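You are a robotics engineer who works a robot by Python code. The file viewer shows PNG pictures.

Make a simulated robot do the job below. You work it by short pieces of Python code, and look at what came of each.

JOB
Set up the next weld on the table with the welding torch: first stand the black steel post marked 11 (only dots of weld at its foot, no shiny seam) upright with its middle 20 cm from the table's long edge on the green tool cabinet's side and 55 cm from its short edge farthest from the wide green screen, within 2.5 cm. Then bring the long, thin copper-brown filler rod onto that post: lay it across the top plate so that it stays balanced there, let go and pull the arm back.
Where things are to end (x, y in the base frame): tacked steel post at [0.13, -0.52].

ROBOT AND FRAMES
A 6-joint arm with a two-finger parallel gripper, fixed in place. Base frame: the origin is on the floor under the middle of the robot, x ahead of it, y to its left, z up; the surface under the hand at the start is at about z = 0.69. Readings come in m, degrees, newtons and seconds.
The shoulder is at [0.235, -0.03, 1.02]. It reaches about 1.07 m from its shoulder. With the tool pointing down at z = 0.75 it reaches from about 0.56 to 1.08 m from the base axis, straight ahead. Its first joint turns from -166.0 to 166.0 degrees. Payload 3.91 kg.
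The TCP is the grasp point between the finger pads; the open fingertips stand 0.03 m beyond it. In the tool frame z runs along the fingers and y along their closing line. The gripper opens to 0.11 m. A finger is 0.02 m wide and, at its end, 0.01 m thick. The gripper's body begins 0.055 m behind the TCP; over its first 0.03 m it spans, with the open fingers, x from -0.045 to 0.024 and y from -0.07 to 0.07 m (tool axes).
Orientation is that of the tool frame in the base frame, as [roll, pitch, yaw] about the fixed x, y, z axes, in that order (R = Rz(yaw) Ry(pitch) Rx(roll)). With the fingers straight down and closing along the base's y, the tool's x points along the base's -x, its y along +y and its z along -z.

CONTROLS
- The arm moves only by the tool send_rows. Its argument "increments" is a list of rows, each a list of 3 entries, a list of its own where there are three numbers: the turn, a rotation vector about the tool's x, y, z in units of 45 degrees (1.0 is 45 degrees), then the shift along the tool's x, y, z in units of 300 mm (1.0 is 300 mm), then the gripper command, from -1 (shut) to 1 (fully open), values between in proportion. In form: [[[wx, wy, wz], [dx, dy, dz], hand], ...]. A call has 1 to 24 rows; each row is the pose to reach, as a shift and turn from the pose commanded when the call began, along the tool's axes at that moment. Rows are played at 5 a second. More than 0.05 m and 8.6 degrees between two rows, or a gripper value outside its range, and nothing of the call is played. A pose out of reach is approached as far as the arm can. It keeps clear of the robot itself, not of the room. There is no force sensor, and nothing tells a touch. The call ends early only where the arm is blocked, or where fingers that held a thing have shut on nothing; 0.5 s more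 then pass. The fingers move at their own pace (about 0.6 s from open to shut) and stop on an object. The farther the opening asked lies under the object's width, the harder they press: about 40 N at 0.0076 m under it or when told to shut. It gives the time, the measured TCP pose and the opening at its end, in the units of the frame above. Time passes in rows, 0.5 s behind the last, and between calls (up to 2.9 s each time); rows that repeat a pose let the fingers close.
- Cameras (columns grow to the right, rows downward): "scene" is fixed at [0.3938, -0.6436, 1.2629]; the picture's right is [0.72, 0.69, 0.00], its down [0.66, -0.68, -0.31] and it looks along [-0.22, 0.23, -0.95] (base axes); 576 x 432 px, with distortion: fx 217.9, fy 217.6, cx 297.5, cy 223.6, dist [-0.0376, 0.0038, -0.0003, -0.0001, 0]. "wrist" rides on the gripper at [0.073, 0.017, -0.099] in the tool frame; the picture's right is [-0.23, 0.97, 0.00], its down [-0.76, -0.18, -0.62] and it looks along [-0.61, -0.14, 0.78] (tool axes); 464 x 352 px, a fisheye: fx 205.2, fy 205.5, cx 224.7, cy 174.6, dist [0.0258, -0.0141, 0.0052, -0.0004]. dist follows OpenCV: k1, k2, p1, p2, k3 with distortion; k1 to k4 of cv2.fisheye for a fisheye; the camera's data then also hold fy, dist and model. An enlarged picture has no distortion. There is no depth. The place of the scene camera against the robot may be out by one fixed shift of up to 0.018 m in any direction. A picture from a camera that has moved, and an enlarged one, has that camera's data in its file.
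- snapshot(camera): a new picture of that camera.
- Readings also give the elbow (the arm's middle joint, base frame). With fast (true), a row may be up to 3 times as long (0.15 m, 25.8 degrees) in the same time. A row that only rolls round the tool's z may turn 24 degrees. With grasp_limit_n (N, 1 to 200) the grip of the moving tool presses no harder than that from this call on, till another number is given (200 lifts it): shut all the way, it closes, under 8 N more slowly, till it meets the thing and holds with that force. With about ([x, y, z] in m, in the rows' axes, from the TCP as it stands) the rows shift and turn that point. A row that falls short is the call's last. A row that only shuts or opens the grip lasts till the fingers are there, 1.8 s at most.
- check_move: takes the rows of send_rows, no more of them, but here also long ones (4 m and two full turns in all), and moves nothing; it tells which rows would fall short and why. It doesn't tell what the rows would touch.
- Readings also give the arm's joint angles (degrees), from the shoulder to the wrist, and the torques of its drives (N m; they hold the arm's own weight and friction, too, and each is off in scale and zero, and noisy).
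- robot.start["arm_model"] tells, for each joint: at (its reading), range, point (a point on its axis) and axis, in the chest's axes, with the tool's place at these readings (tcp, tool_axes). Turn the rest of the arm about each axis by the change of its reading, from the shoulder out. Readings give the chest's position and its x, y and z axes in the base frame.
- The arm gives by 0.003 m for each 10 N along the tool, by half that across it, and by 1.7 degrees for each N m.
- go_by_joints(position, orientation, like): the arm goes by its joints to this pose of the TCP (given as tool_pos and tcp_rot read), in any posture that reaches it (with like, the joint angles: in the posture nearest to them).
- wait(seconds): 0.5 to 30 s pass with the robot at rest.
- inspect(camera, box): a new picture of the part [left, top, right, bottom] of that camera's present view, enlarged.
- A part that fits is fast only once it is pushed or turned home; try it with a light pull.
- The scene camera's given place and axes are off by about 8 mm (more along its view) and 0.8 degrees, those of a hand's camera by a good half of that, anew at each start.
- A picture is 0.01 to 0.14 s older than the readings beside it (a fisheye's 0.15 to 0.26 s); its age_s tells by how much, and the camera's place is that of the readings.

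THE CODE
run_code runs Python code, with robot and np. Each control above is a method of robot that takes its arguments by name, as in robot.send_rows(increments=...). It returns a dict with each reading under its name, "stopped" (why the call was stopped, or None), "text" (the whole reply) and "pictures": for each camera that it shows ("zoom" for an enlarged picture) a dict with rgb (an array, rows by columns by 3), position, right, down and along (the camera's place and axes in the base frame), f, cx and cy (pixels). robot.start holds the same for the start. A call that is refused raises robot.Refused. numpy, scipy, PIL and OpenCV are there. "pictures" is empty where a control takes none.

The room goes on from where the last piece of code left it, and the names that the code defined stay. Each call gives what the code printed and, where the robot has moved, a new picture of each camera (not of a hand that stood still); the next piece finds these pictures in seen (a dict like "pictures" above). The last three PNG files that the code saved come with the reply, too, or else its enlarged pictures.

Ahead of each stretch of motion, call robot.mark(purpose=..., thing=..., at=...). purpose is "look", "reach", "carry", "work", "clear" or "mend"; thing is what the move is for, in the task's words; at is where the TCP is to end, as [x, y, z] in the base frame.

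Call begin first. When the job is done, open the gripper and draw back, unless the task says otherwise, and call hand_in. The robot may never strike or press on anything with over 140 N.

Request:
begin()

```text
The code runs in /workdir/runs/start0.
time: 0.0
tool_pos: [0.3271, -0.3342, 1.0922]
tcp_rot: [-180.0, 0.0, 180.0]
opening: 0.1098
joint angles: [73.0, -17.5, 0.0, 132.8, 0.0, 64.8, -73.1]
joint torques: [-0.18, -5.54, -0.27, -11.39, -0.1, 0.05, -0.07]
elbow: [0.213, 0.0554, 1.4413]
chest position: [0.2358, -0.0015, 1.0202]
chest axes: [[1.0, 0.0, -0.0001], [0.0, 1.0, 0.0], [0.0001, 0.0, 1.0]]
at 0 s; pictures: scene, wrist
```

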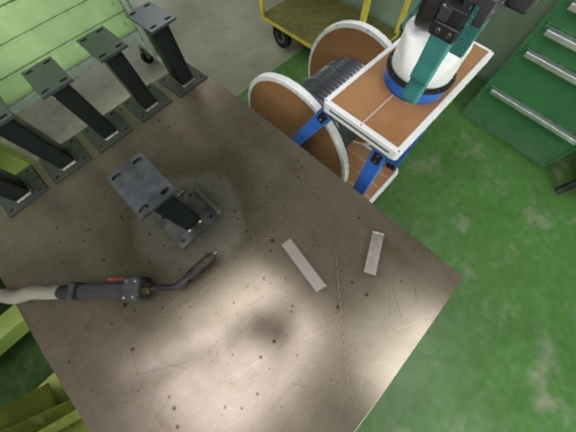

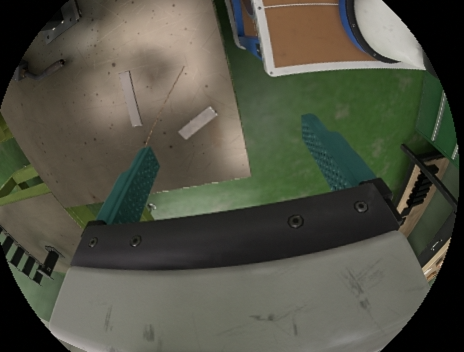

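```python
from PIL import Image
import cv2
print(robot.start.keys())
print(robot.start['arm_model'])
for k,v in robot.start['pictures'].items():
    print(k,{a:b for a,b in v.items() if a!='rgb'})
s=robot.start['pictures']['scene']['rgb']
Image.fromarray(s).resize((1728,1296),Image.LANCZOS).save('s.png')
r=robot.inspect(camera='scene',box=[0,0,220,220]); z1=r['pictures']['zoom']; Image.fromarray(z1['rgb']).save('z1.png')
print({a:b for a,b in z1.items() if a!='rgb'}, z1['rgb'].shape)
r=robot.inspect(camera='scene',box=[100,140,240,260]); z2=r['pictures']['zoom']; Image.fromarray(z2['rgb']).save('z2.png')
```

```text
dict_keys(['stopped', 'text', 'time', 'tool_pos', 'tcp_rot', 'opening', 'joint angles', 'joint torques', 'elbow', 'chest position', 'chest axes', 'pictures', 'arm_model'])
{'at': [73.05, -17.54, 0.0, 132.77, 0.04, 64.76, -73.07], 'range': [[-164.0, 164.0], [-84.0, 118.0], [0.0, 0.0], [2.0, 147.0], [-164.0, 164.0], [-115.0, 115.0], [-172.0, 172.0]], 'point': [[-0.0001, -0.03, -0.1499], [-0.0001, -0.03, 0.0001], [-0.0114, 0.0072, 0.1231], [-0.0264, 0.0562, 0.4226], [0.0151, -0.0797, 0.4014], [0.0922, -0.3327, 0.2767], [0.0923, -0.3327, 0.2067]], 'axis': [[0.0001, 0.0, -1.0], [0.9565, 0.2916, 0.0001], [0.0, 0.0, 0.0], [0.9565, 0.2916, 0.0001], [0.2638, -0.8653, -0.4263], [0.9566, 0.2913, 0.0007], [0.0008, 0.0, -1.0]], 'slides': [False, False, False, False, False, False, False], 'tcp': [0.0924, -0.3327, 0.0717], 'tool_axes': [[-1.0, -0.0001, -0.0008], [-0.0001, 1.0, 0.0], [0.0008, 0.0, -1.0]]}
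scene {'position': array([ 0.3938, -0.6436,  1.2629]), 'right': array([0.7195, 0.6945, 0.    ]), 'down': array([ 0.6593, -0.6831, -0.3142]), 'along': array([-0.2182,  0.2261, -0.9494]), 'f': 217.9, 'cx': 297.5, 'cy': 223.6, 'fy': 217.6, 'dist': array([-0.0376,  0.0038, -0.0003, -0.0001,  0.    ]), 'model': 'radial', 'age_s': 0.128}
wrist {'position': array([ 0.2534, -0.3162,  1.191 ]), 'right': array([ 0.2269,  0.974 , -0.0013]), 'down': array([ 0.7608, -0.1764,  0.6245]), 'along': array([ 0.608 , -0.1427, -0.781 ]), 'f': 205.2, 'cx': 224.7, 'cy': 174.6, 'fy': 205.5, 'dist': array([ 0.0258, -0.0141,  0.0052, -0.0004]), 'model': 'fisheye', 'age_s': 0.234}
{'position': array([ 0.3938, -0.6436,  1.2629]), 'right': array([0.7195, 0.6945, 0.    ]), 'down': array([ 0.6593, -0.6831, -0.3142]), 'along': array([-0.2182,  0.2261, -0.9494]), 'f': 394.2, 'cx': 588.0, 'cy': 441.7, 'age_s': 0.128} (435, 576, 3)
at 0 s; pictures: s.png, z1.png, z2.png
```

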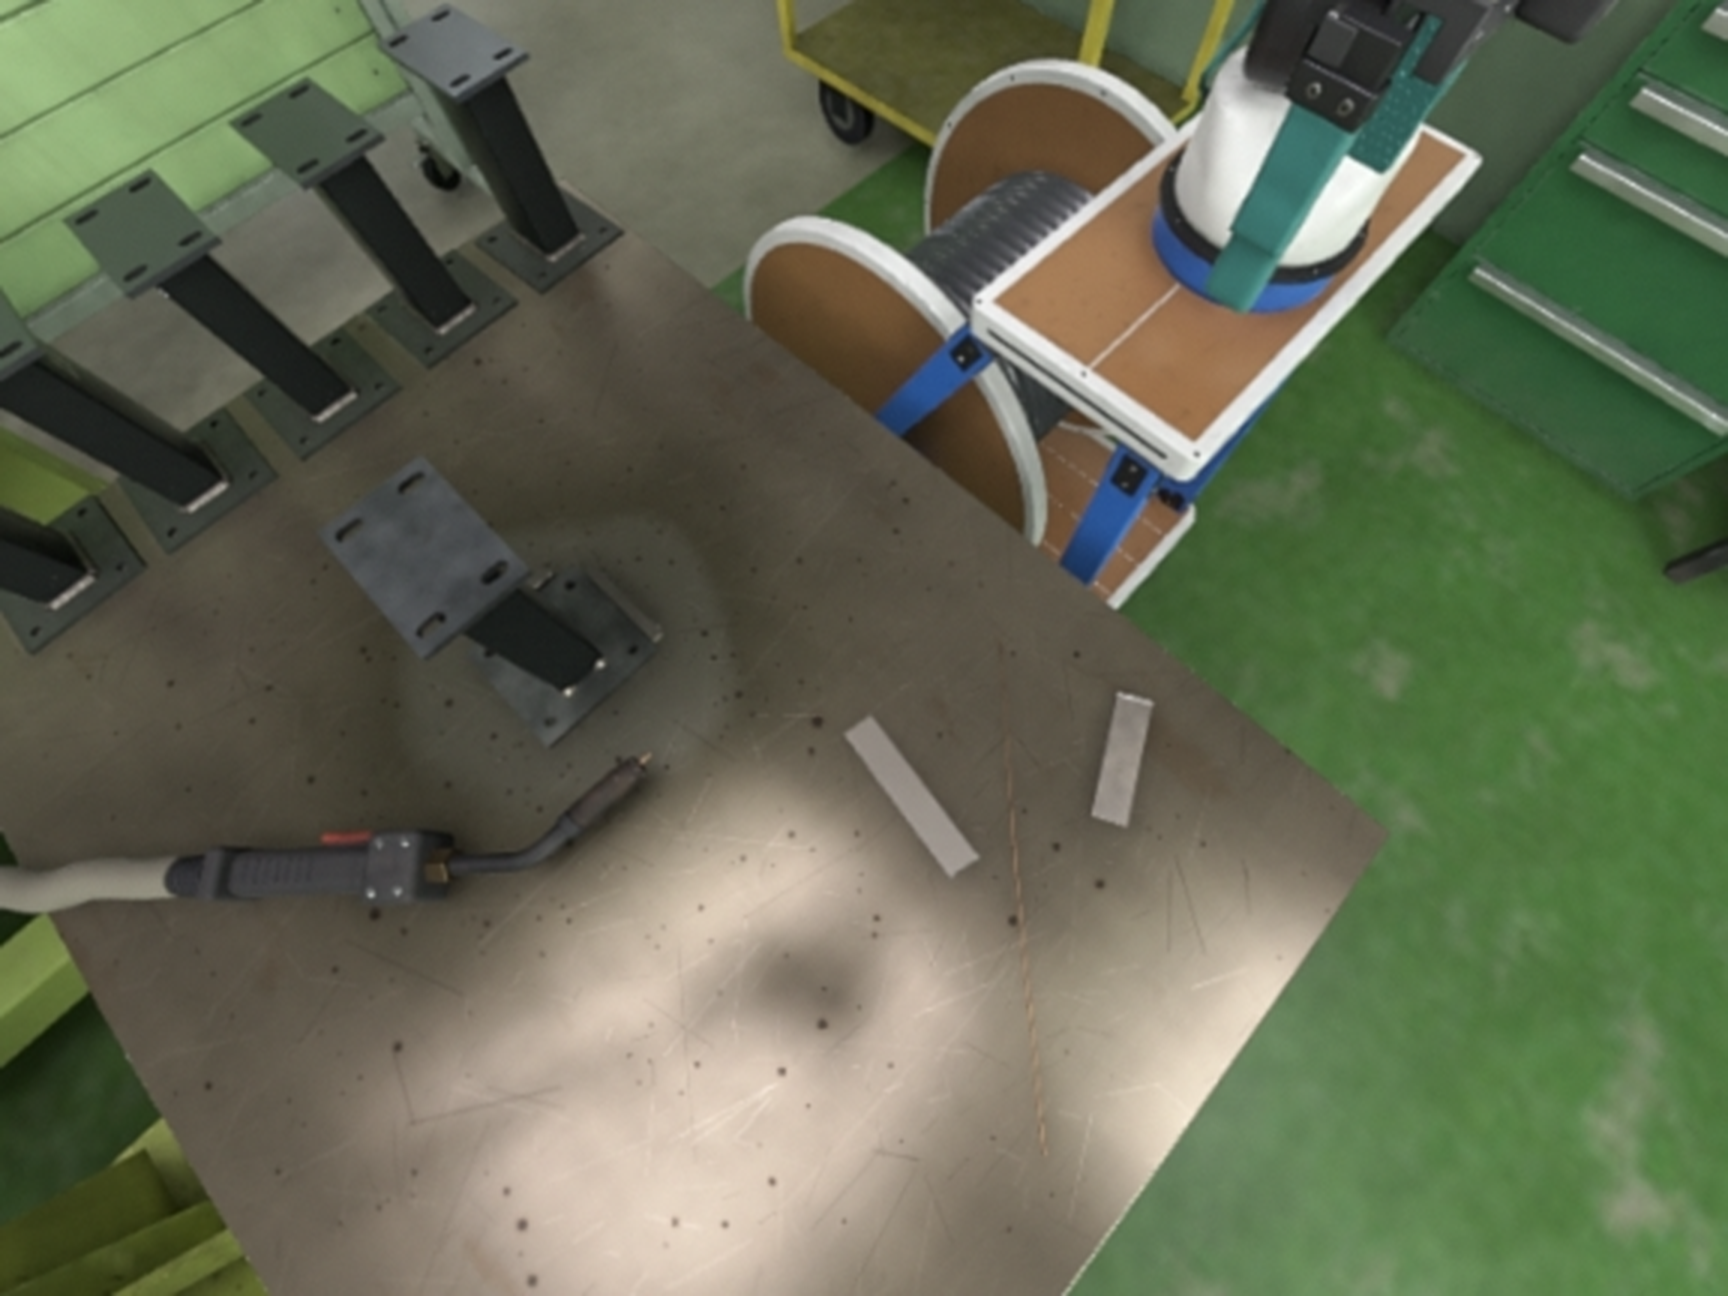

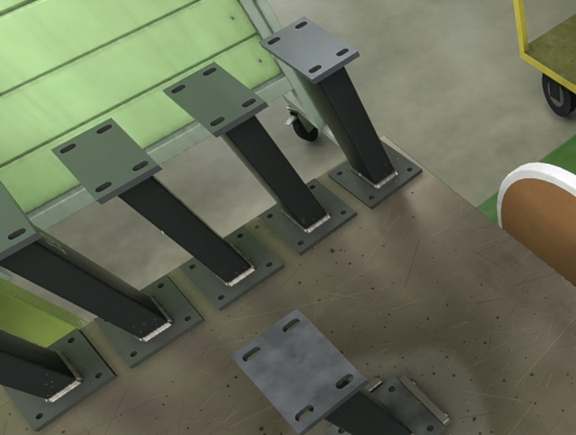

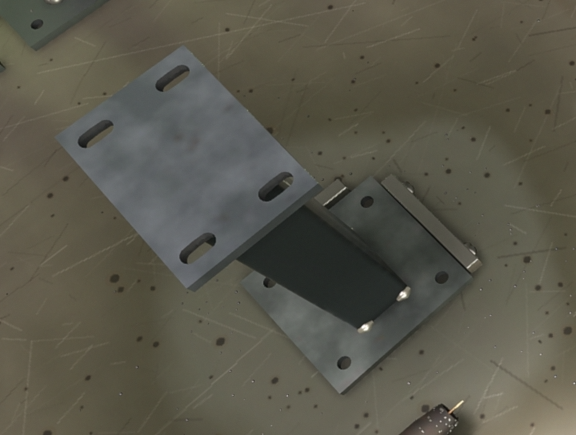

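```python
from scipy.spatial.transform import Rotation as Rot
np.set_printoptions(precision=4,suppress=True)
def ray(c,u,v):
    fy=c.get('fy',c['f'])
    K=np.array([[c['f'],0,c['cx']],[0,fy,c['cy']],[0,0,1.]])
    p=np.array([[[u,v]]],float)
    m=c.get('model')
    if m=='fisheye': q=cv2.fisheye.undistortPoints(p,K,np.array(c['dist']))[0,0]
    elif m=='radial': q=cv2.undistortPointsIter(p,K,np.array(c['dist']),None,None,(3,100,1e-9))[0,0]
    else: q=[(u-c['cx'])/c['f'],(v-c['cy'])/fy]
    d=q[0]*np.array(c['right'])+q[1]*np.array(c['down'])+np.array(c['along'])
    return np.array(c['position']),d/np.linalg.norm(d)
def onz(c,u,v,z):
    o,d=ray(c,u,v); return o+d*(z-o[2])/d[2]
def proj(c,P):
    P=np.atleast_2d(P).astype(float)-c['position']
    X=np.stack([P@c['right'],P@c['down'],P@c['along']],1)
    fy=c.get('fy',c['f']); m=c.get('model')
    if m=='fisheye':
        r=np.hypot(X[:,0],X[:,1]); th=np.arctan2(r,X[:,2]); k=c['dist']
        td=th*(1+k[0]*th**2+k[1]*th**4+k[2]*th**6+k[3]*th**8)
        x=X[:,0]/r*td;y=X[:,1]/r*td
    else:
        x=X[:,0]/X[:,2];y=X[:,1]/X[:,2]
        if m=='radial':
            k1,k2,p1,p2,k3=c['dist'];r2=x*x+y*y;f=1+k1*r2+k2*r2**2+k3*r2**3
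            x,y=x*f+2*p1*x*y+p2*(r2+2*x*x),y*f+p1*(r2+2*y*y)+2*p2*x*y
    return np.stack([c['f']*x+c['cx'],fy*y+c['cy']],1)
def tri(*rs):
    A=np.zeros((3,3));b=np.zeros(3)
    for o,d in rs:
        M=np.eye(3)-np.outer(d,d);A+=M;b+=M@o
    p=np.linalg.solve(A,b)
    return p,[float(np.linalg.norm(np.cross(p-o,d))) for o,d in rs]
def zoom(cam,box,name,scale=2):
    z=robot.inspect(camera=cam,box=box)['pictures']['zoom']
    im=Image.fromarray(z['rgb']); im.resize((im.width*scale,im.height*scale),Image.LANCZOS).save(name); return z
S0=robot.start['pictures']['scene'];W0=robot.start['pictures']['wrist']
for p in [(1388,832),(565,182),(1063,1295),(268,1295),(5,835)]:
    print(p,onz(S0,(p[0]-1)/3,(p[1]-1)/3,0.69))
for p in [(342,393),(473,273),(373,177),(241,284)]:
    print(p,onz(z2,*p,0.698))
Image.fromarray(W0['rgb']).resize((464*3,352*3),Image.LANCZOS).save('w.png')
w1=zoom('wrist',[10,0,130,90],'w1.png')
w2=zoom('wrist',[110,50,270,200],'w2.png')
```

```text
(1388, 832) [ 0.6752 -0.3136  0.69  ]
(565, 182) [-0.4979 -0.3238  0.69  ]
(1063, 1295) [ 0.6795 -0.7635  0.69  ]
(268, 1295) [ 0.2672 -1.1753  0.69  ]
(5, 835) [-0.2082 -1.1784  0.69  ]
(342, 393) [ 0.0945 -0.7713  0.698 ]
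(473, 273) [ 0.0907 -0.6414  0.698 ]
(373, 177) [-0.0342 -0.6445  0.698 ]
(241, 284) [-0.0334 -0.774   0.698 ]
at 0 s; pictures: w.png, w1.png, w2.png
```

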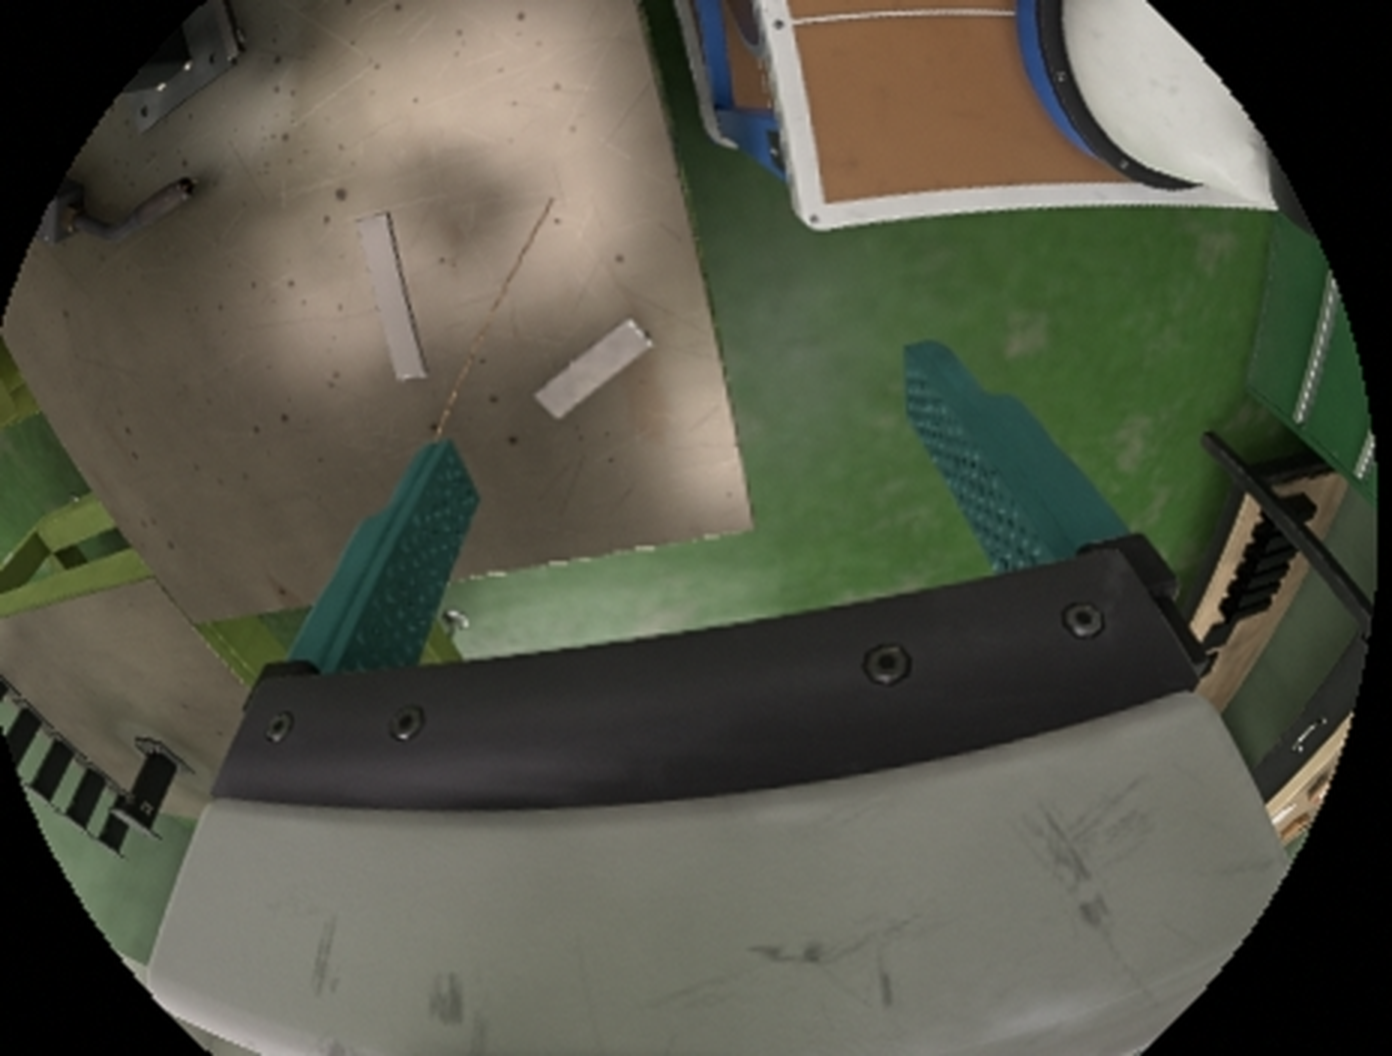

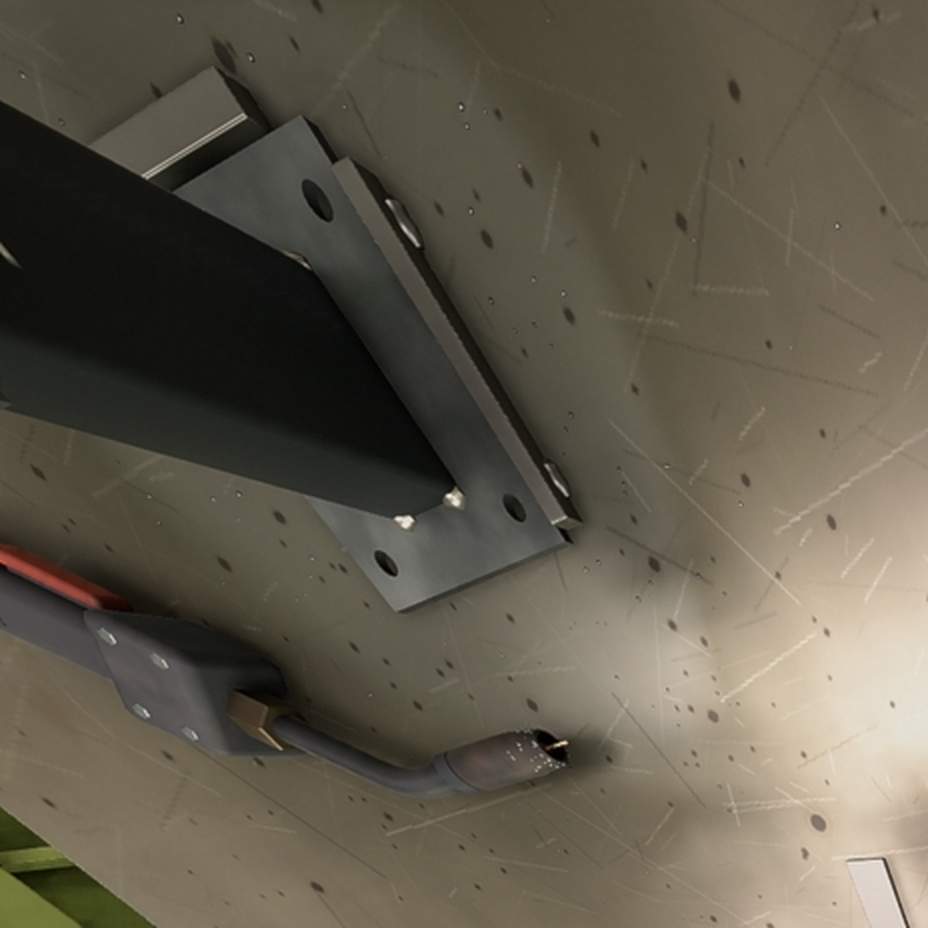

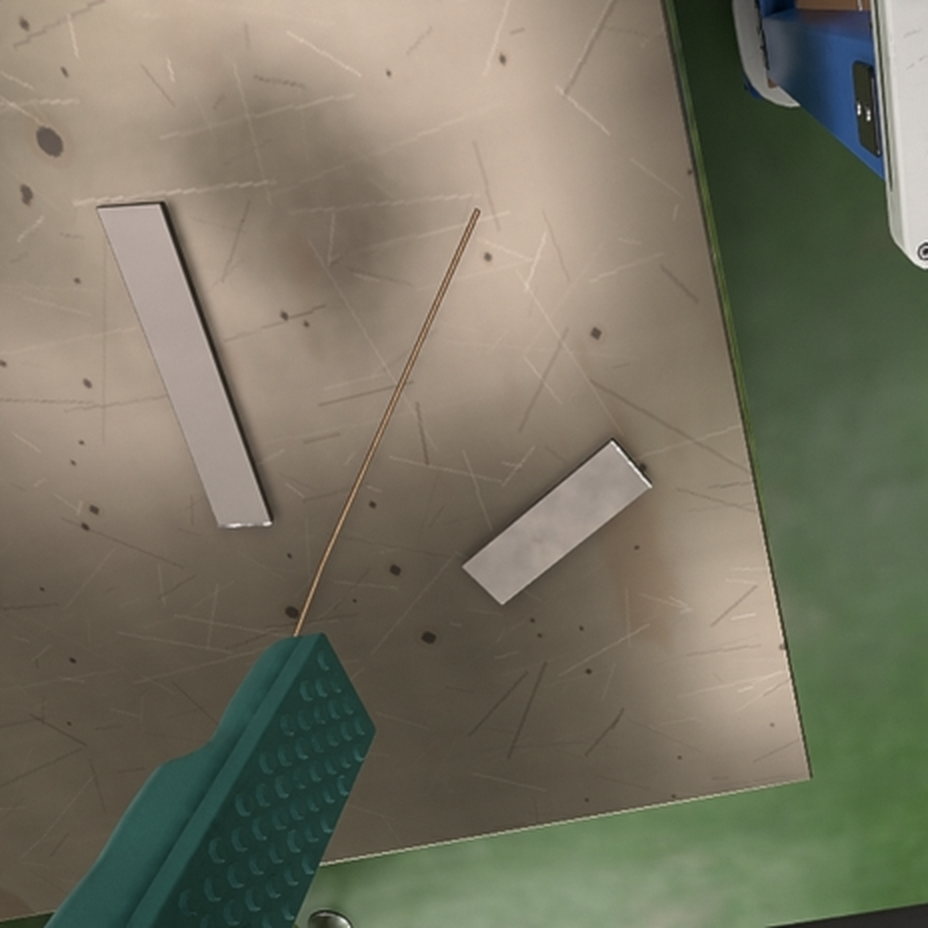

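```python
s1=zoom('scene',[265,200,405,305],'s1.png')
s2=zoom('scene',[280,295,420,400],'s2.png')
s3=zoom('scene',[100,145,235,255],'s3.png')
for z in (w1,w2,s1,s2,s3): print({a:b for a,b in z.items() if a!='rgb'}, z['rgb'].shape)
```

```text
{'position': array([ 0.2534, -0.3162,  1.191 ]), 'right': array([ 0.2269,  0.974 , -0.0013]), 'down': array([ 0.7608, -0.1764,  0.6245]), 'along': array([ 0.608 , -0.1427, -0.781 ]), 'f': 276.9, 'cx': 593.7, 'cy': 593.7, 'age_s': 0.234} (464, 464, 3)
{'position': array([ 0.2534, -0.3162,  1.191 ]), 'right': array([ 0.2269,  0.974 , -0.0013]), 'down': array([ 0.7608, -0.1764,  0.6245]), 'along': array([ 0.608 , -0.1427, -0.781 ]), 'f': 476.8, 'cx': 342.6, 'cy': 384.8, 'age_s': 0.234} (464, 464, 3)
{'position': array([ 0.3938, -0.6436,  1.2629]), 'right': array([0.7195, 0.6945, 0.    ]), 'down': array([ 0.6593, -0.6831, -0.3142]), 'along': array([-0.2182,  0.2261, -0.9494]), 'f': 885.2, 'cx': 132.7, 'cy': 97.9, 'age_s': 0.128} (435, 576, 3)
{'position': array([ 0.3938, -0.6436,  1.2629]), 'right': array([0.7195, 0.6945, 0.    ]), 'down': array([ 0.6593, -0.6831, -0.3142]), 'along': array([-0.2182,  0.2261, -0.9494]), 'f': 850.2, 'cx': 75.0, 'cy': -280.3, 'age_s': 0.128} (435, 576, 3)
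{'position': array([ 0.3938, -0.6436,  1.2629]), 'right': array([0.7195, 0.6945, 0.    ]), 'down': array([ 0.6593, -0.6831, -0.3142]), 'along': array([-0.2182,  0.2261, -0.9494]), 'f': 832.1, 'cx': 797.9, 'cy': 310.9, 'age_s': 0.128} (435, 576, 3)
at 0 s; pictures: s1.png, s2.png, s3.png
```

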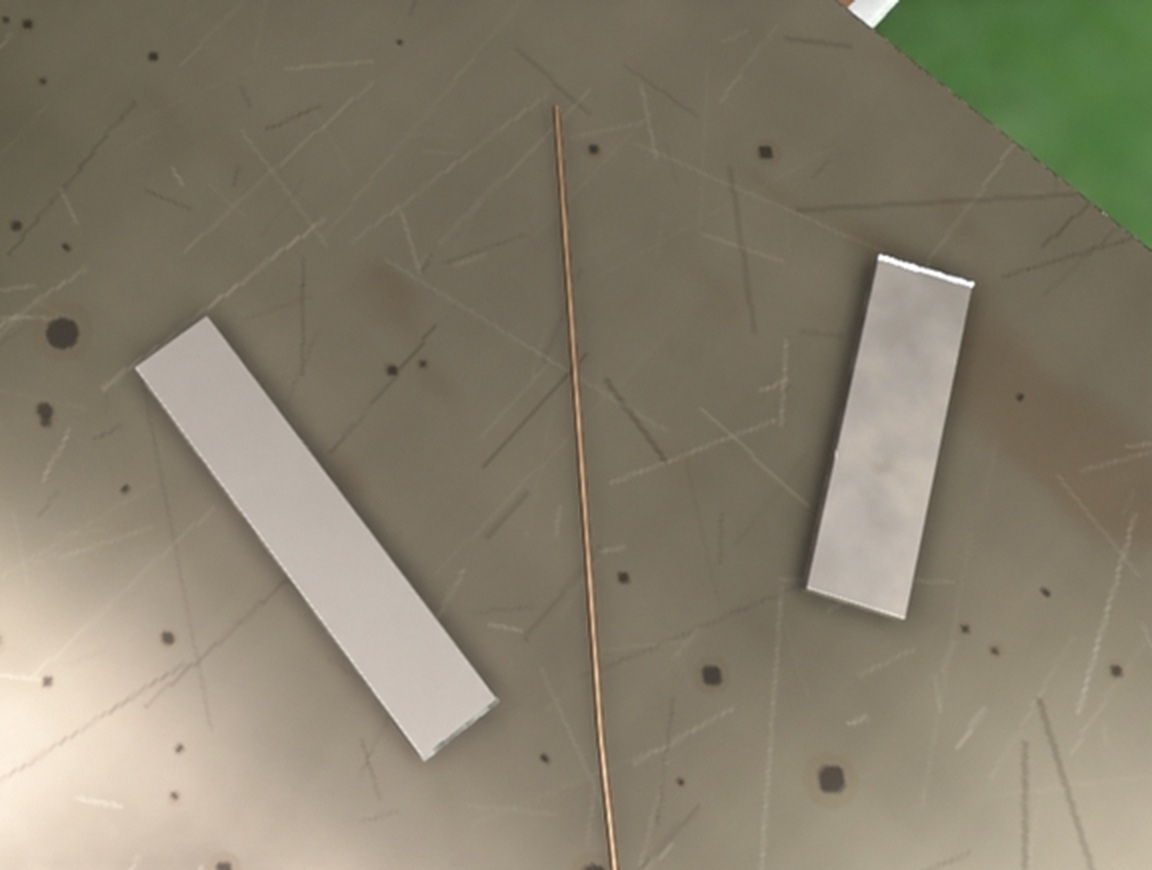

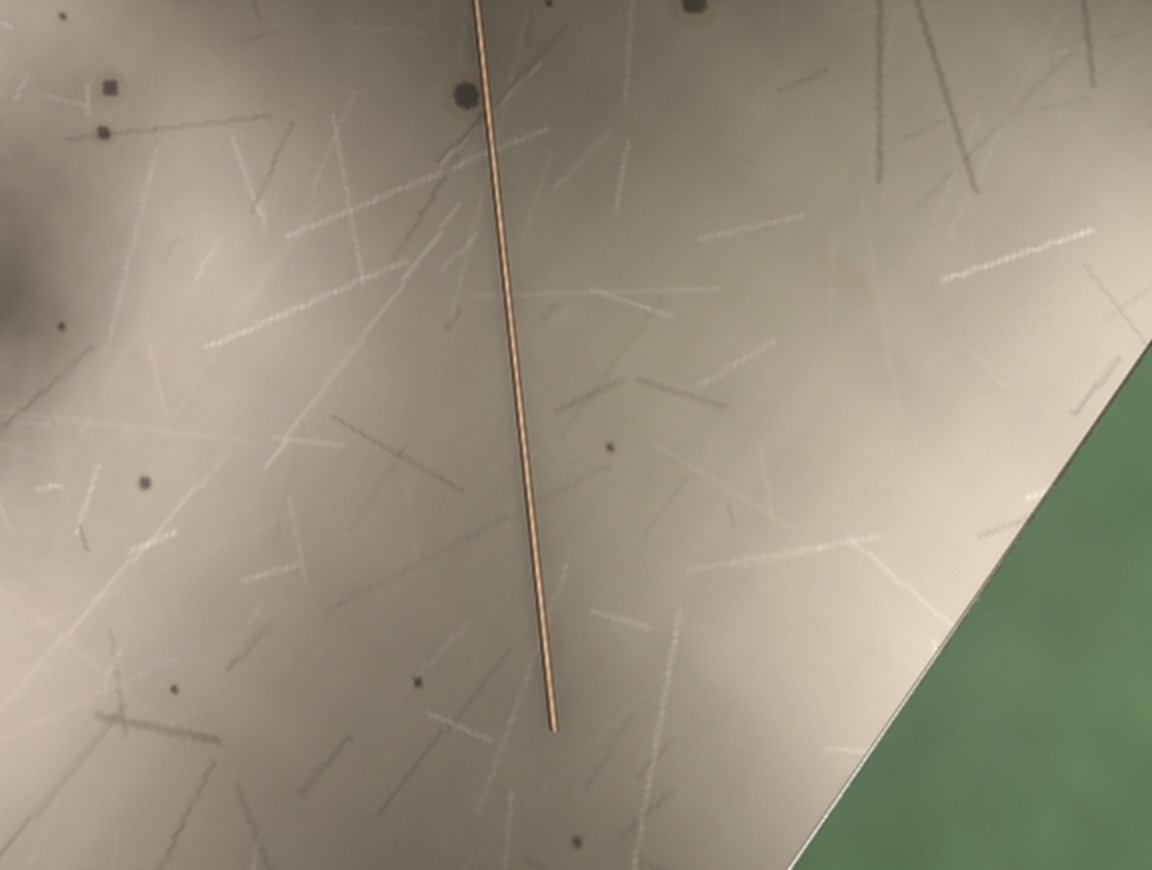

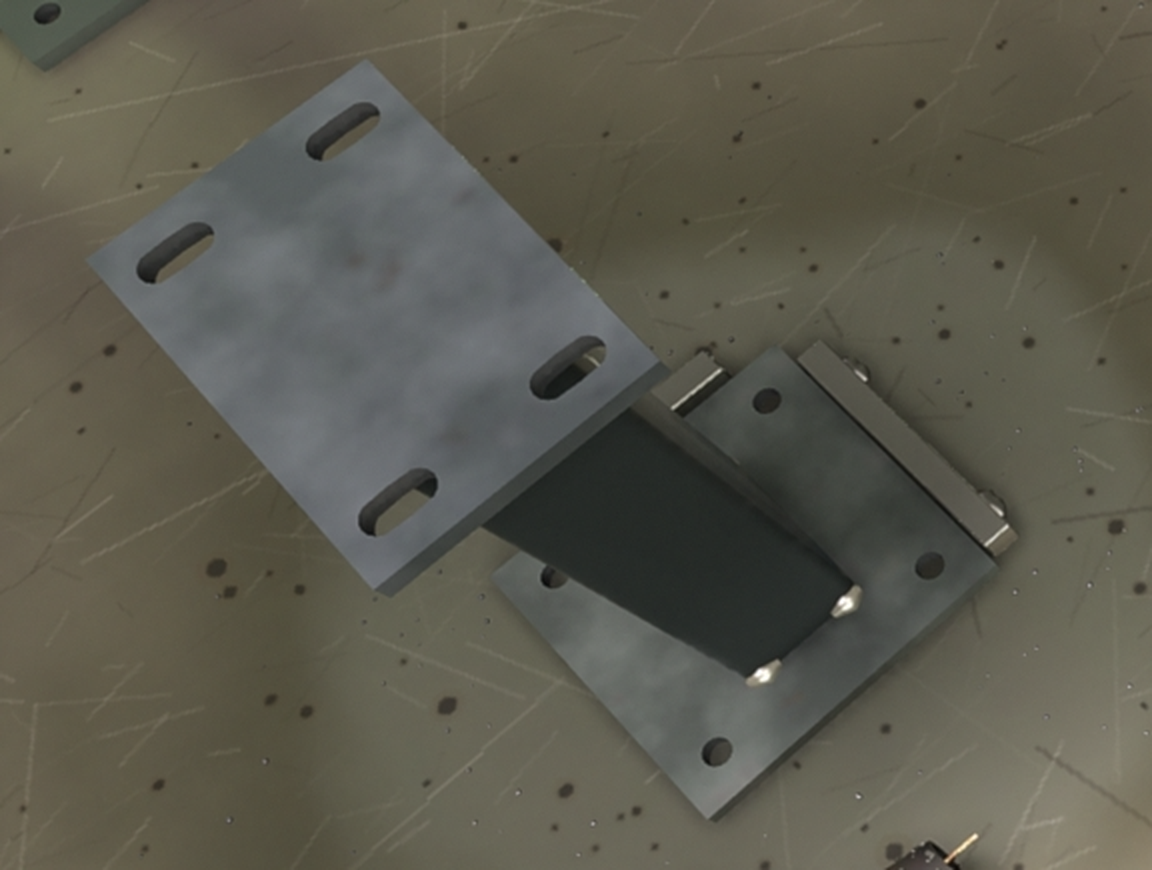

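```python
def R2(c,u,v): return ray(c,(u-.5)/2,(v-.5)/2)
def Z2(c,u,v,z): return onz(c,(u-.5)/2,(v-.5)/2,z)
pairs={'rodA':((s1,556,106),(w2,477,210)),'dot1':((s1,593,149),(w2,487,257)),'dot2':((s1,765,152),(w2,595,333)),'dot3':((s1,62,333),(w2,49,141)),
'dot4':((s1,711,675),(w2,395,570)),'dot5':((s1,831,779),(w2,428,637)),'dot6':((s2,465,95),(w2,291,611)),'dot7':((s1,391,370),(w2,284,315)),
'b1':((s3,708,818),(w1,396,609)),'b2':((s3,997,563),(w1,566,540)),'b3':((s3,776,346),(w1,301,116)),'h1':((s3,717,751),(w1,385,563)),'h2':((s3,930,565),(w1,514,508)),'h3':((s3,766,400),(w1,317,200))}
for k,(a,b) in pairs.items():
    print(k,*tri(R2(*a),R2(*b)),Z2(*a,.69),Z2(*b,.69))
for z in (0.88,0.9,0.92,0.94):
    P=np.array([Z2(s3,*p,z) for p in [(367,60),(663,360),(376,590),(86,261)]]);print(z,P,P.mean(0),np.linalg.norm(P-np.roll(P,1,0),axis=1))
P=np.array([Z2(s3,*p,.698) for p in [(776,346),(997,563),(708,818),(492,574)]]);print(P,P.mean(0),np.linalg.norm(P-np.roll(P,1,0),axis=1))
print(Z2(s3,857,590,.698),Z2(s3,748,680,.698))
A=Z2(s1,556,106,.6915);B=Z2(s2,553,731,.6915);print(A,B,np.linalg.norm(A-B),(A+B)/2)
```

```text
rodA [ 0.3071 -0.4211  0.7027] [0.0067412499665337085, 0.006741249966533728] [ 0.3116 -0.4136  0.69  ] [ 0.3021 -0.4263  0.69  ]
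dot1 [ 0.3261 -0.4238  0.7012] [0.006777235532924863, 0.0067772355329249545] [ 0.3312 -0.4167  0.69  ] [ 0.3213 -0.4287  0.69  ]
dot2 [ 0.3688 -0.3847  0.7012] [0.006638301423448923, 0.006638301423448864] [ 0.3744 -0.3765  0.69  ] [ 0.365  -0.3887  0.69  ]
dot3 [ 0.2417 -0.5918  0.6999] [0.007529290683689796, 0.007529290683689772] [ 0.2466 -0.5887  0.69  ] [ 0.2343 -0.6006  0.69  ]
dot4 [ 0.4635 -0.5297  0.7028] [0.007146108259718024, 0.007146108259717909] [ 0.4719 -0.524   0.69  ] [ 0.4618 -0.5375  0.69  ]
dot5 [ 0.5083 -0.5284  0.7034] [0.007326827899281678, 0.007326827899281604] [ 0.5181 -0.5223  0.69  ] [ 0.5077 -0.5363  0.69  ]
dot6 [ 0.4748 -0.5989  0.7029] [0.007888001041991203, 0.007888001041991118] [ 0.4842 -0.5947  0.69  ] [ 0.4727 -0.6087  0.69  ]
dot7 [ 0.3281 -0.5267  0.7006] [0.007273954517977885, 0.007273954517978037] [ 0.3338 -0.5219  0.69  ] [ 0.3228 -0.534   0.69  ]
b1 [ 0.0857 -0.7745  0.6998] [0.007697645803651593, 0.007697645803651466] [ 0.089  -0.7742  0.69  ] [ 0.0744 -0.7889  0.69  ]
b2 [ 0.0873 -0.645   0.7034] [0.007096123192492921, 0.007096123192492939] [ 0.088  -0.6434  0.69  ] [ 0.0753 -0.6579  0.69  ]
b3 [-0.0403 -0.6465  0.7031] [0.006728903079207064, 0.006728903079207067] [-0.0419 -0.6454  0.69  ] [-0.0561 -0.6593  0.69  ]
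h1 [ 0.0705 -0.7573  0.7028] [0.007497306765315204, 0.0074973067653152994] [ 0.0717 -0.7576  0.69  ] [ 0.0578 -0.774   0.69  ]
h2 [ 0.0711 -0.6621  0.7043] [0.00700761537436326, 0.007007615374363234] [ 0.0709 -0.661   0.69  ] [ 0.0583 -0.6763  0.69  ]
h3 [-0.0243 -0.6628  0.7032] [0.0064014096633047204, 0.006401409663304718] [-0.0262 -0.662   0.69  ] [-0.0393 -0.6761  0.69  ]
0.88 [[-0.0478 -0.6691  0.88  ]
 [ 0.085  -0.6673  0.88  ]
 [ 0.0859 -0.7532  0.88  ]
 [-0.0469 -0.7548  0.88  ]] [ 0.0191 -0.7111  0.88  ] [0.0857 0.1328 0.0859 0.1328]
0.9 [[-0.0247 -0.6677  0.9   ]
 [ 0.1012 -0.6661  0.9   ]
 [ 0.102  -0.7474  0.9   ]
 [-0.0239 -0.749   0.9   ]] [ 0.0386 -0.7076  0.9   ] [0.0812 0.1259 0.0814 0.1259]
0.92 [[-0.0016 -0.6664  0.92  ]
 [ 0.1173 -0.6648  0.92  ]
 [ 0.118  -0.7417  0.92  ]
 [-0.0009 -0.7432  0.92  ]] [ 0.0582 -0.704   0.92  ] [0.0768 0.119  0.0769 0.119 ]
0.94 [[ 0.0214 -0.6651  0.94  ]
 [ 0.1334 -0.6636  0.94  ]
 [ 0.1341 -0.736   0.94  ]
 [ 0.0221 -0.7374  0.94  ]] [ 0.0778 -0.7005  0.94  ] [0.0723 0.112  0.0724 0.112 ]
[[-0.0358 -0.6454  0.698 ]
 [ 0.0923 -0.6434  0.698 ]
 [ 0.0933 -0.7724  0.698 ]
 [-0.0356 -0.7727  0.698 ]] [ 0.0285 -0.7085  0.698 ] [0.1273 0.1281 0.129  0.1289]
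[ 0.0641 -0.685   0.698 ] [ 0.0631 -0.7328  0.698 ]
[ 0.3118 -0.4142  0.6915] [ 0.6116 -0.7053  0.6915] 0.4178076169036085 [ 0.4617 -0.5597  0.6915]
at 0 s; pictures: none, as the robot has not moved
```

```python
try:
    w3=zoom('wrist',[0,0,70,50],'w3.png')
except Exception as e: print(e)
w4=zoom('wrist',[90,0,230,110],'w4.png')
s4=zoom('scene',[170,110,330,230],'s4.png')
print(proj(s4,[[.13,-.52,.69],[.065,-.455,.69],[.195,-.455,.69],[.195,-.585,.69],[.065,-.585,.69]])*2)
```

```text
[[665.8606 631.0261]
 [673.2059 435.6425]
 [890.3815 627.4065]
 [657.8089 845.2014]
 [440.9732 634.6516]]
at 0 s; pictures: w3.png, w4.png, s4.png
```

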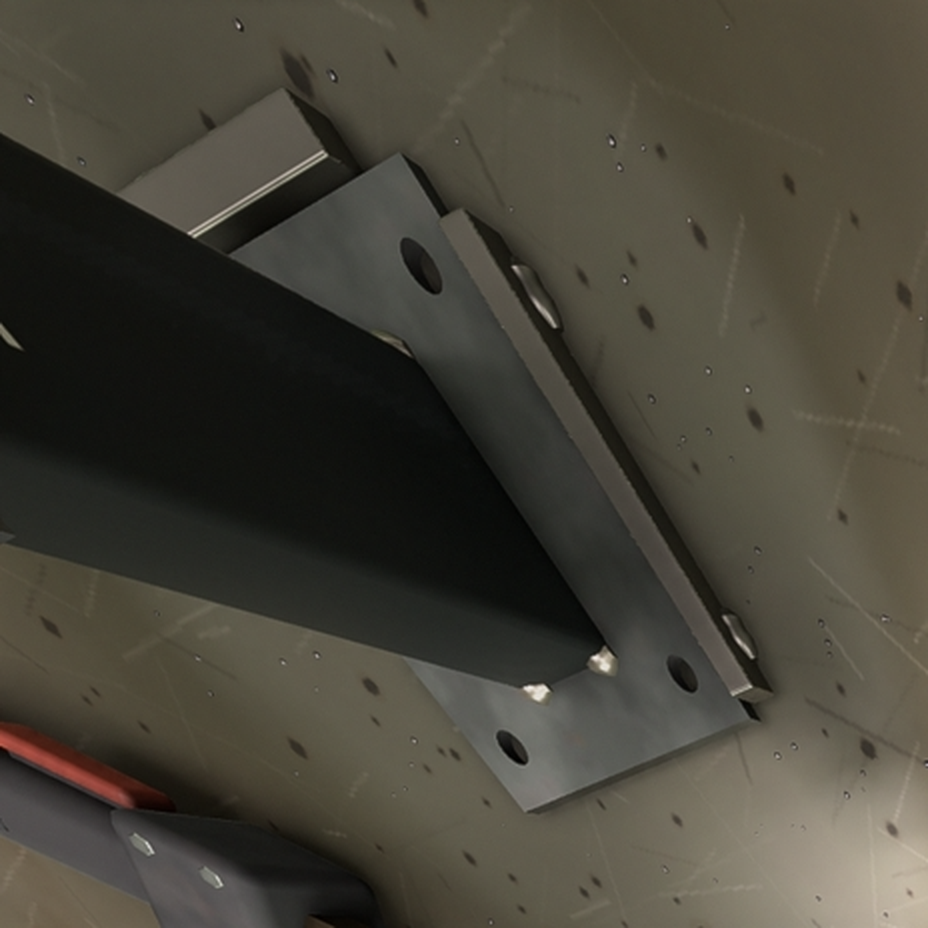

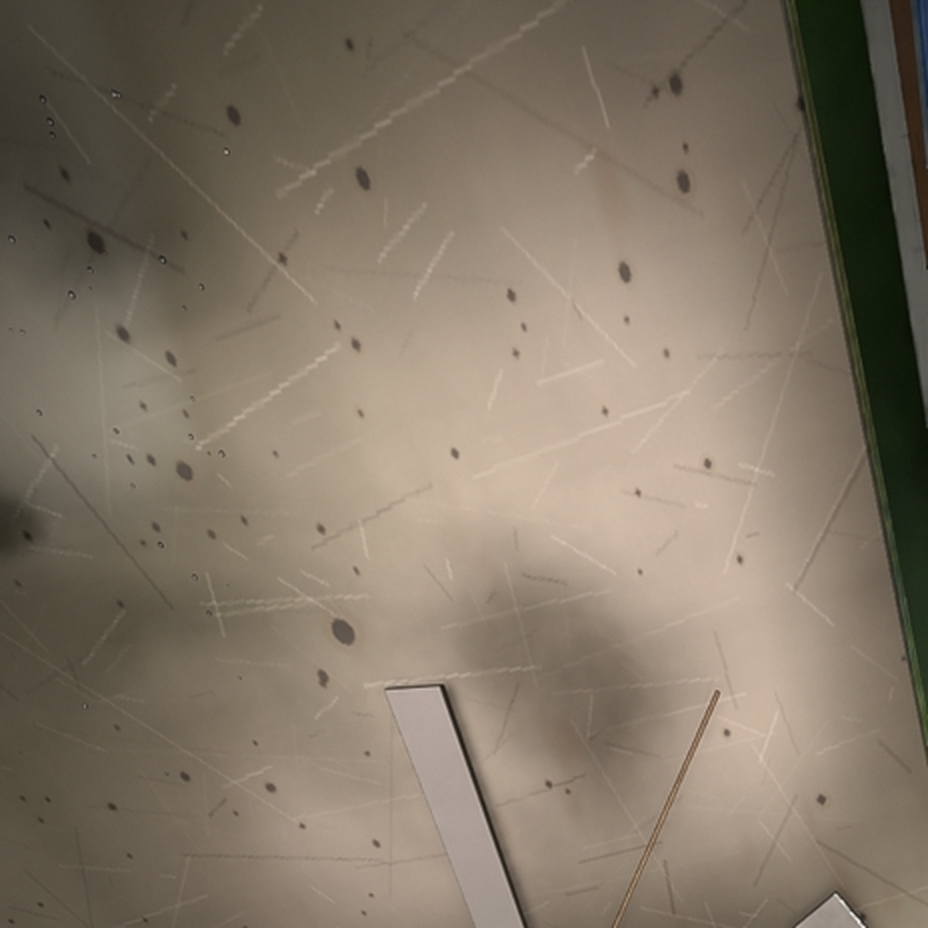

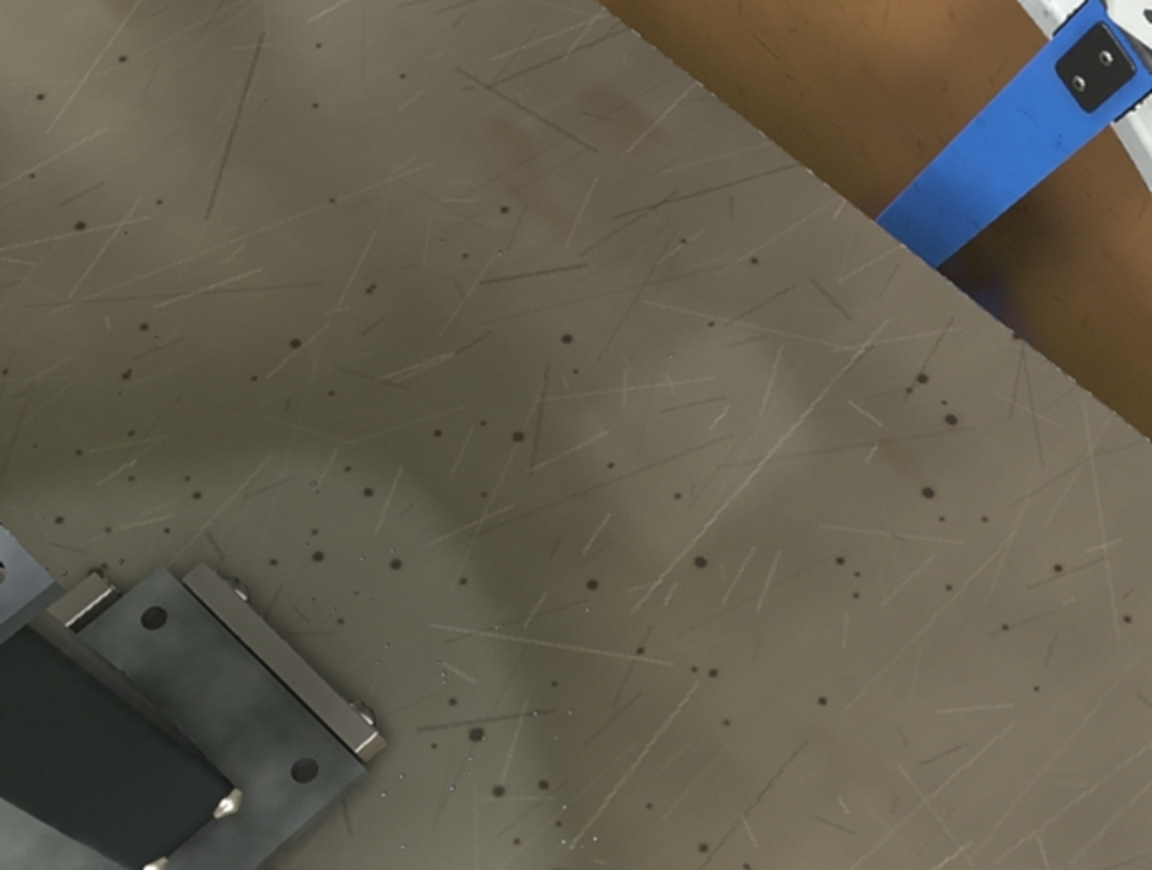

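```python
cmdP=np.array(robot.start['tool_pos']);cmdR=Rot.from_euler('xyz',robot.start['tcp_rot'],degrees=True);cmdG=1.0
Rdown=Rot.from_euler('xyz',[180,0,180],degrees=True)
def Ryaw(a): return Rot.from_euler('z',a,degrees=True)*Rdown
def G(op): return float(np.clip(op/0.11*2-1,-1,1))
def mkrows(poses):
    return [[list(map(float,(cmdR.inv()*R).as_rotvec()/np.radians(45))),list(map(float,cmdR.inv().apply(np.array(p)-cmdP)/0.3)),float(g)] for p,R,g in poses]
def show(r):
    for k in ('stopped','time','tool_pos','tcp_rot','opening','joint angles','joint torques'): print(k,r.get(k))
def play(poses,**kw):
    global cmdP,cmdR,cmdG,last
    r=robot.send_rows(increments=mkrows(poses),**kw)
    cmdP,cmdR,cmdG=np.array(poses[-1][0],float),poses[-1][1],poses[-1][2]
    last=r;show(r);return r
def ease(t): return (1-np.cos(np.pi*t))/2
def line(p,R=None,g=None,n=8):
    R=cmdR if R is None else R; g=cmdG if g is None else g
    rv=(cmdR.inv()*R).as_rotvec()
    return [(cmdP+(np.array(p)-cmdP)*ease(i/n),cmdR*Rot.from_rotvec(rv*ease(i/n)),g) for i in range(1,n+1)]
robot.mark(purpose='reach',thing='tacked steel post marked 11',at=[0.025,-0.71,0.88])
ps=line([0.14,-0.56,1.01],Rdown,1,n=11)
print(robot.check_move(increments=mkrows(ps))['text'])
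r=play(ps)
W1=robot.snapshot(camera='wrist')['pictures']['wrist']
Image.fromarray(W1['rgb']).resize((464*3,352*3),Image.LANCZOS).save('w.png')
```

```text
every row is in reach
stopped None
time 2.6
tool_pos [0.1394, -0.558, 1.0084]
tcp_rot [179.9, 0.1, 180.0]
opening 0.1098
joint angles [100.2, 16.0, 0.0, 108.3, 0.1, 55.8, -100.3]
joint torques [-0.36, -22.42, -0.33, -10.4, -0.14, -0.01, -0.04]
at 3 s; pictures: scene, wrist, w.png
```

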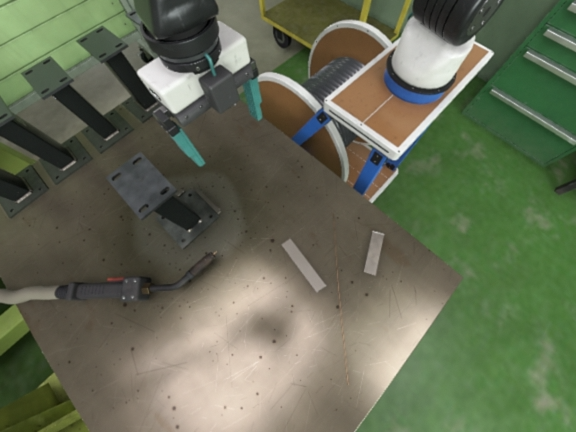

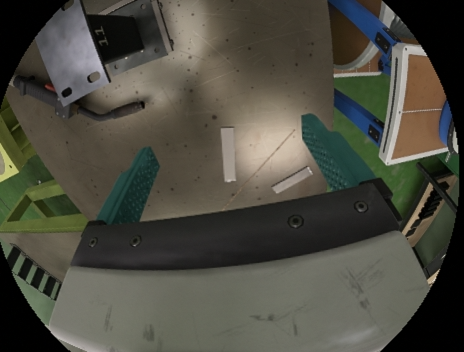

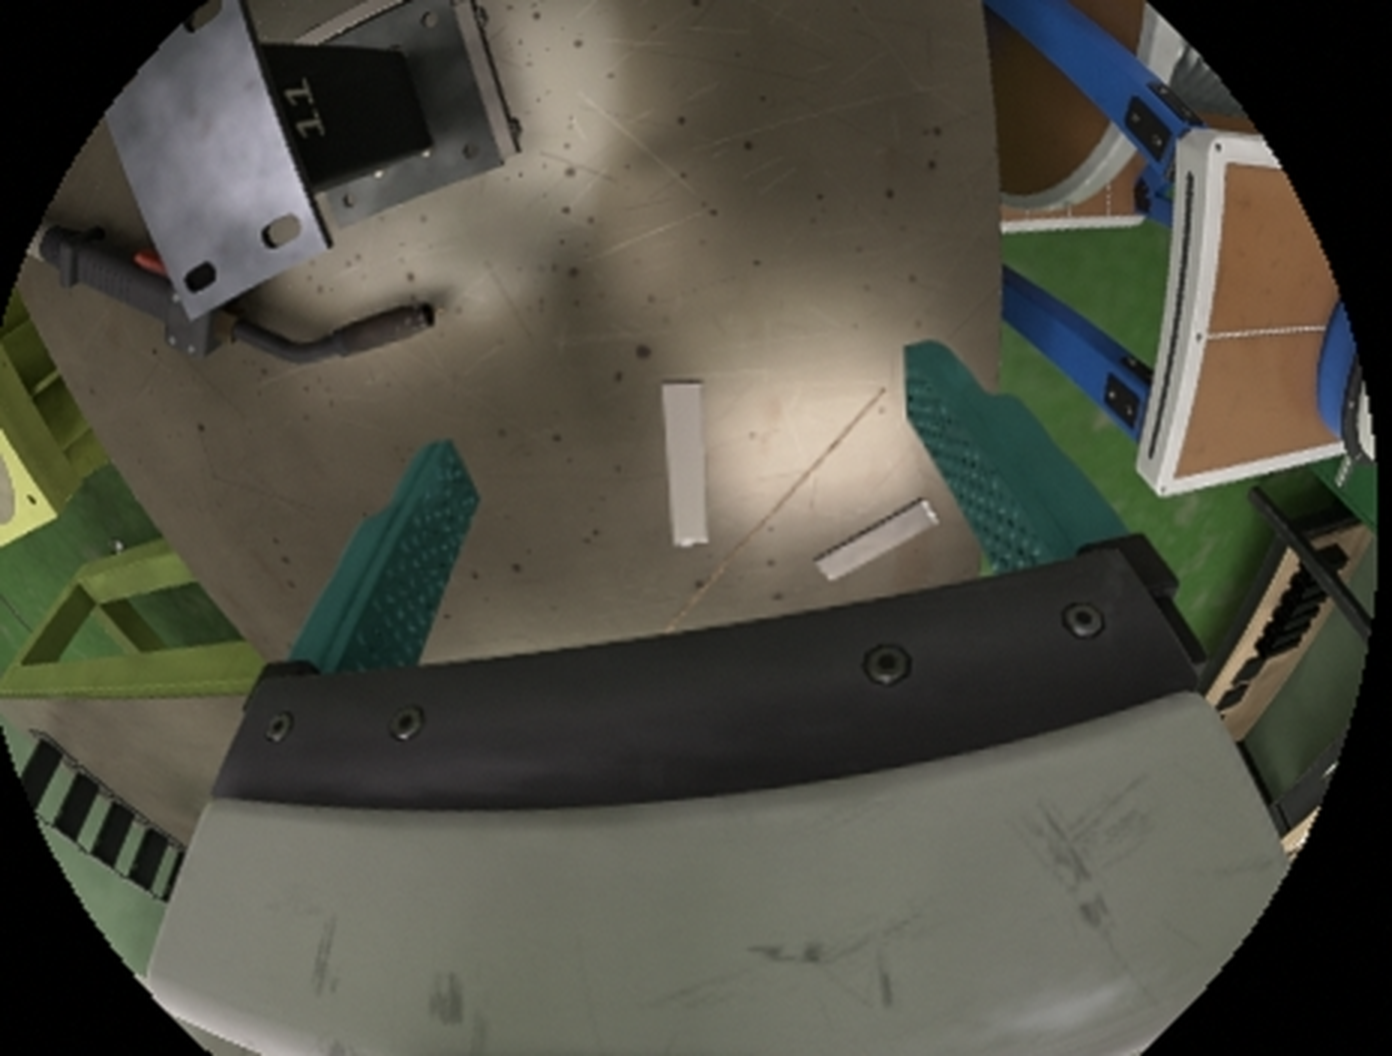

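```python
rr=robot.snapshot(camera='wrist');print(rr['text'])
a1=zoom('wrist',[35,0,185,120],'a1.png')
a2=zoom('wrist',[170,0,320,130],'a2.png')
a3=zoom('wrist',[195,95,325,215],'a3.png')
print({a:b for a,b in a1.items() if a!='rgb'})
```

```text
taken
{'position': array([ 0.0662, -0.5424,  1.1067]), 'right': array([0.2279, 0.9737, 0.0011]), 'down': array([ 0.7609, -0.1788,  0.6237]), 'along': array([ 0.6076, -0.1413, -0.7816]), 'f': 238.6, 'cx': 511.6, 'cy': 511.6, 'age_s': 0.24}
at 3 s; pictures: a1.png, a2.png, a3.png
```

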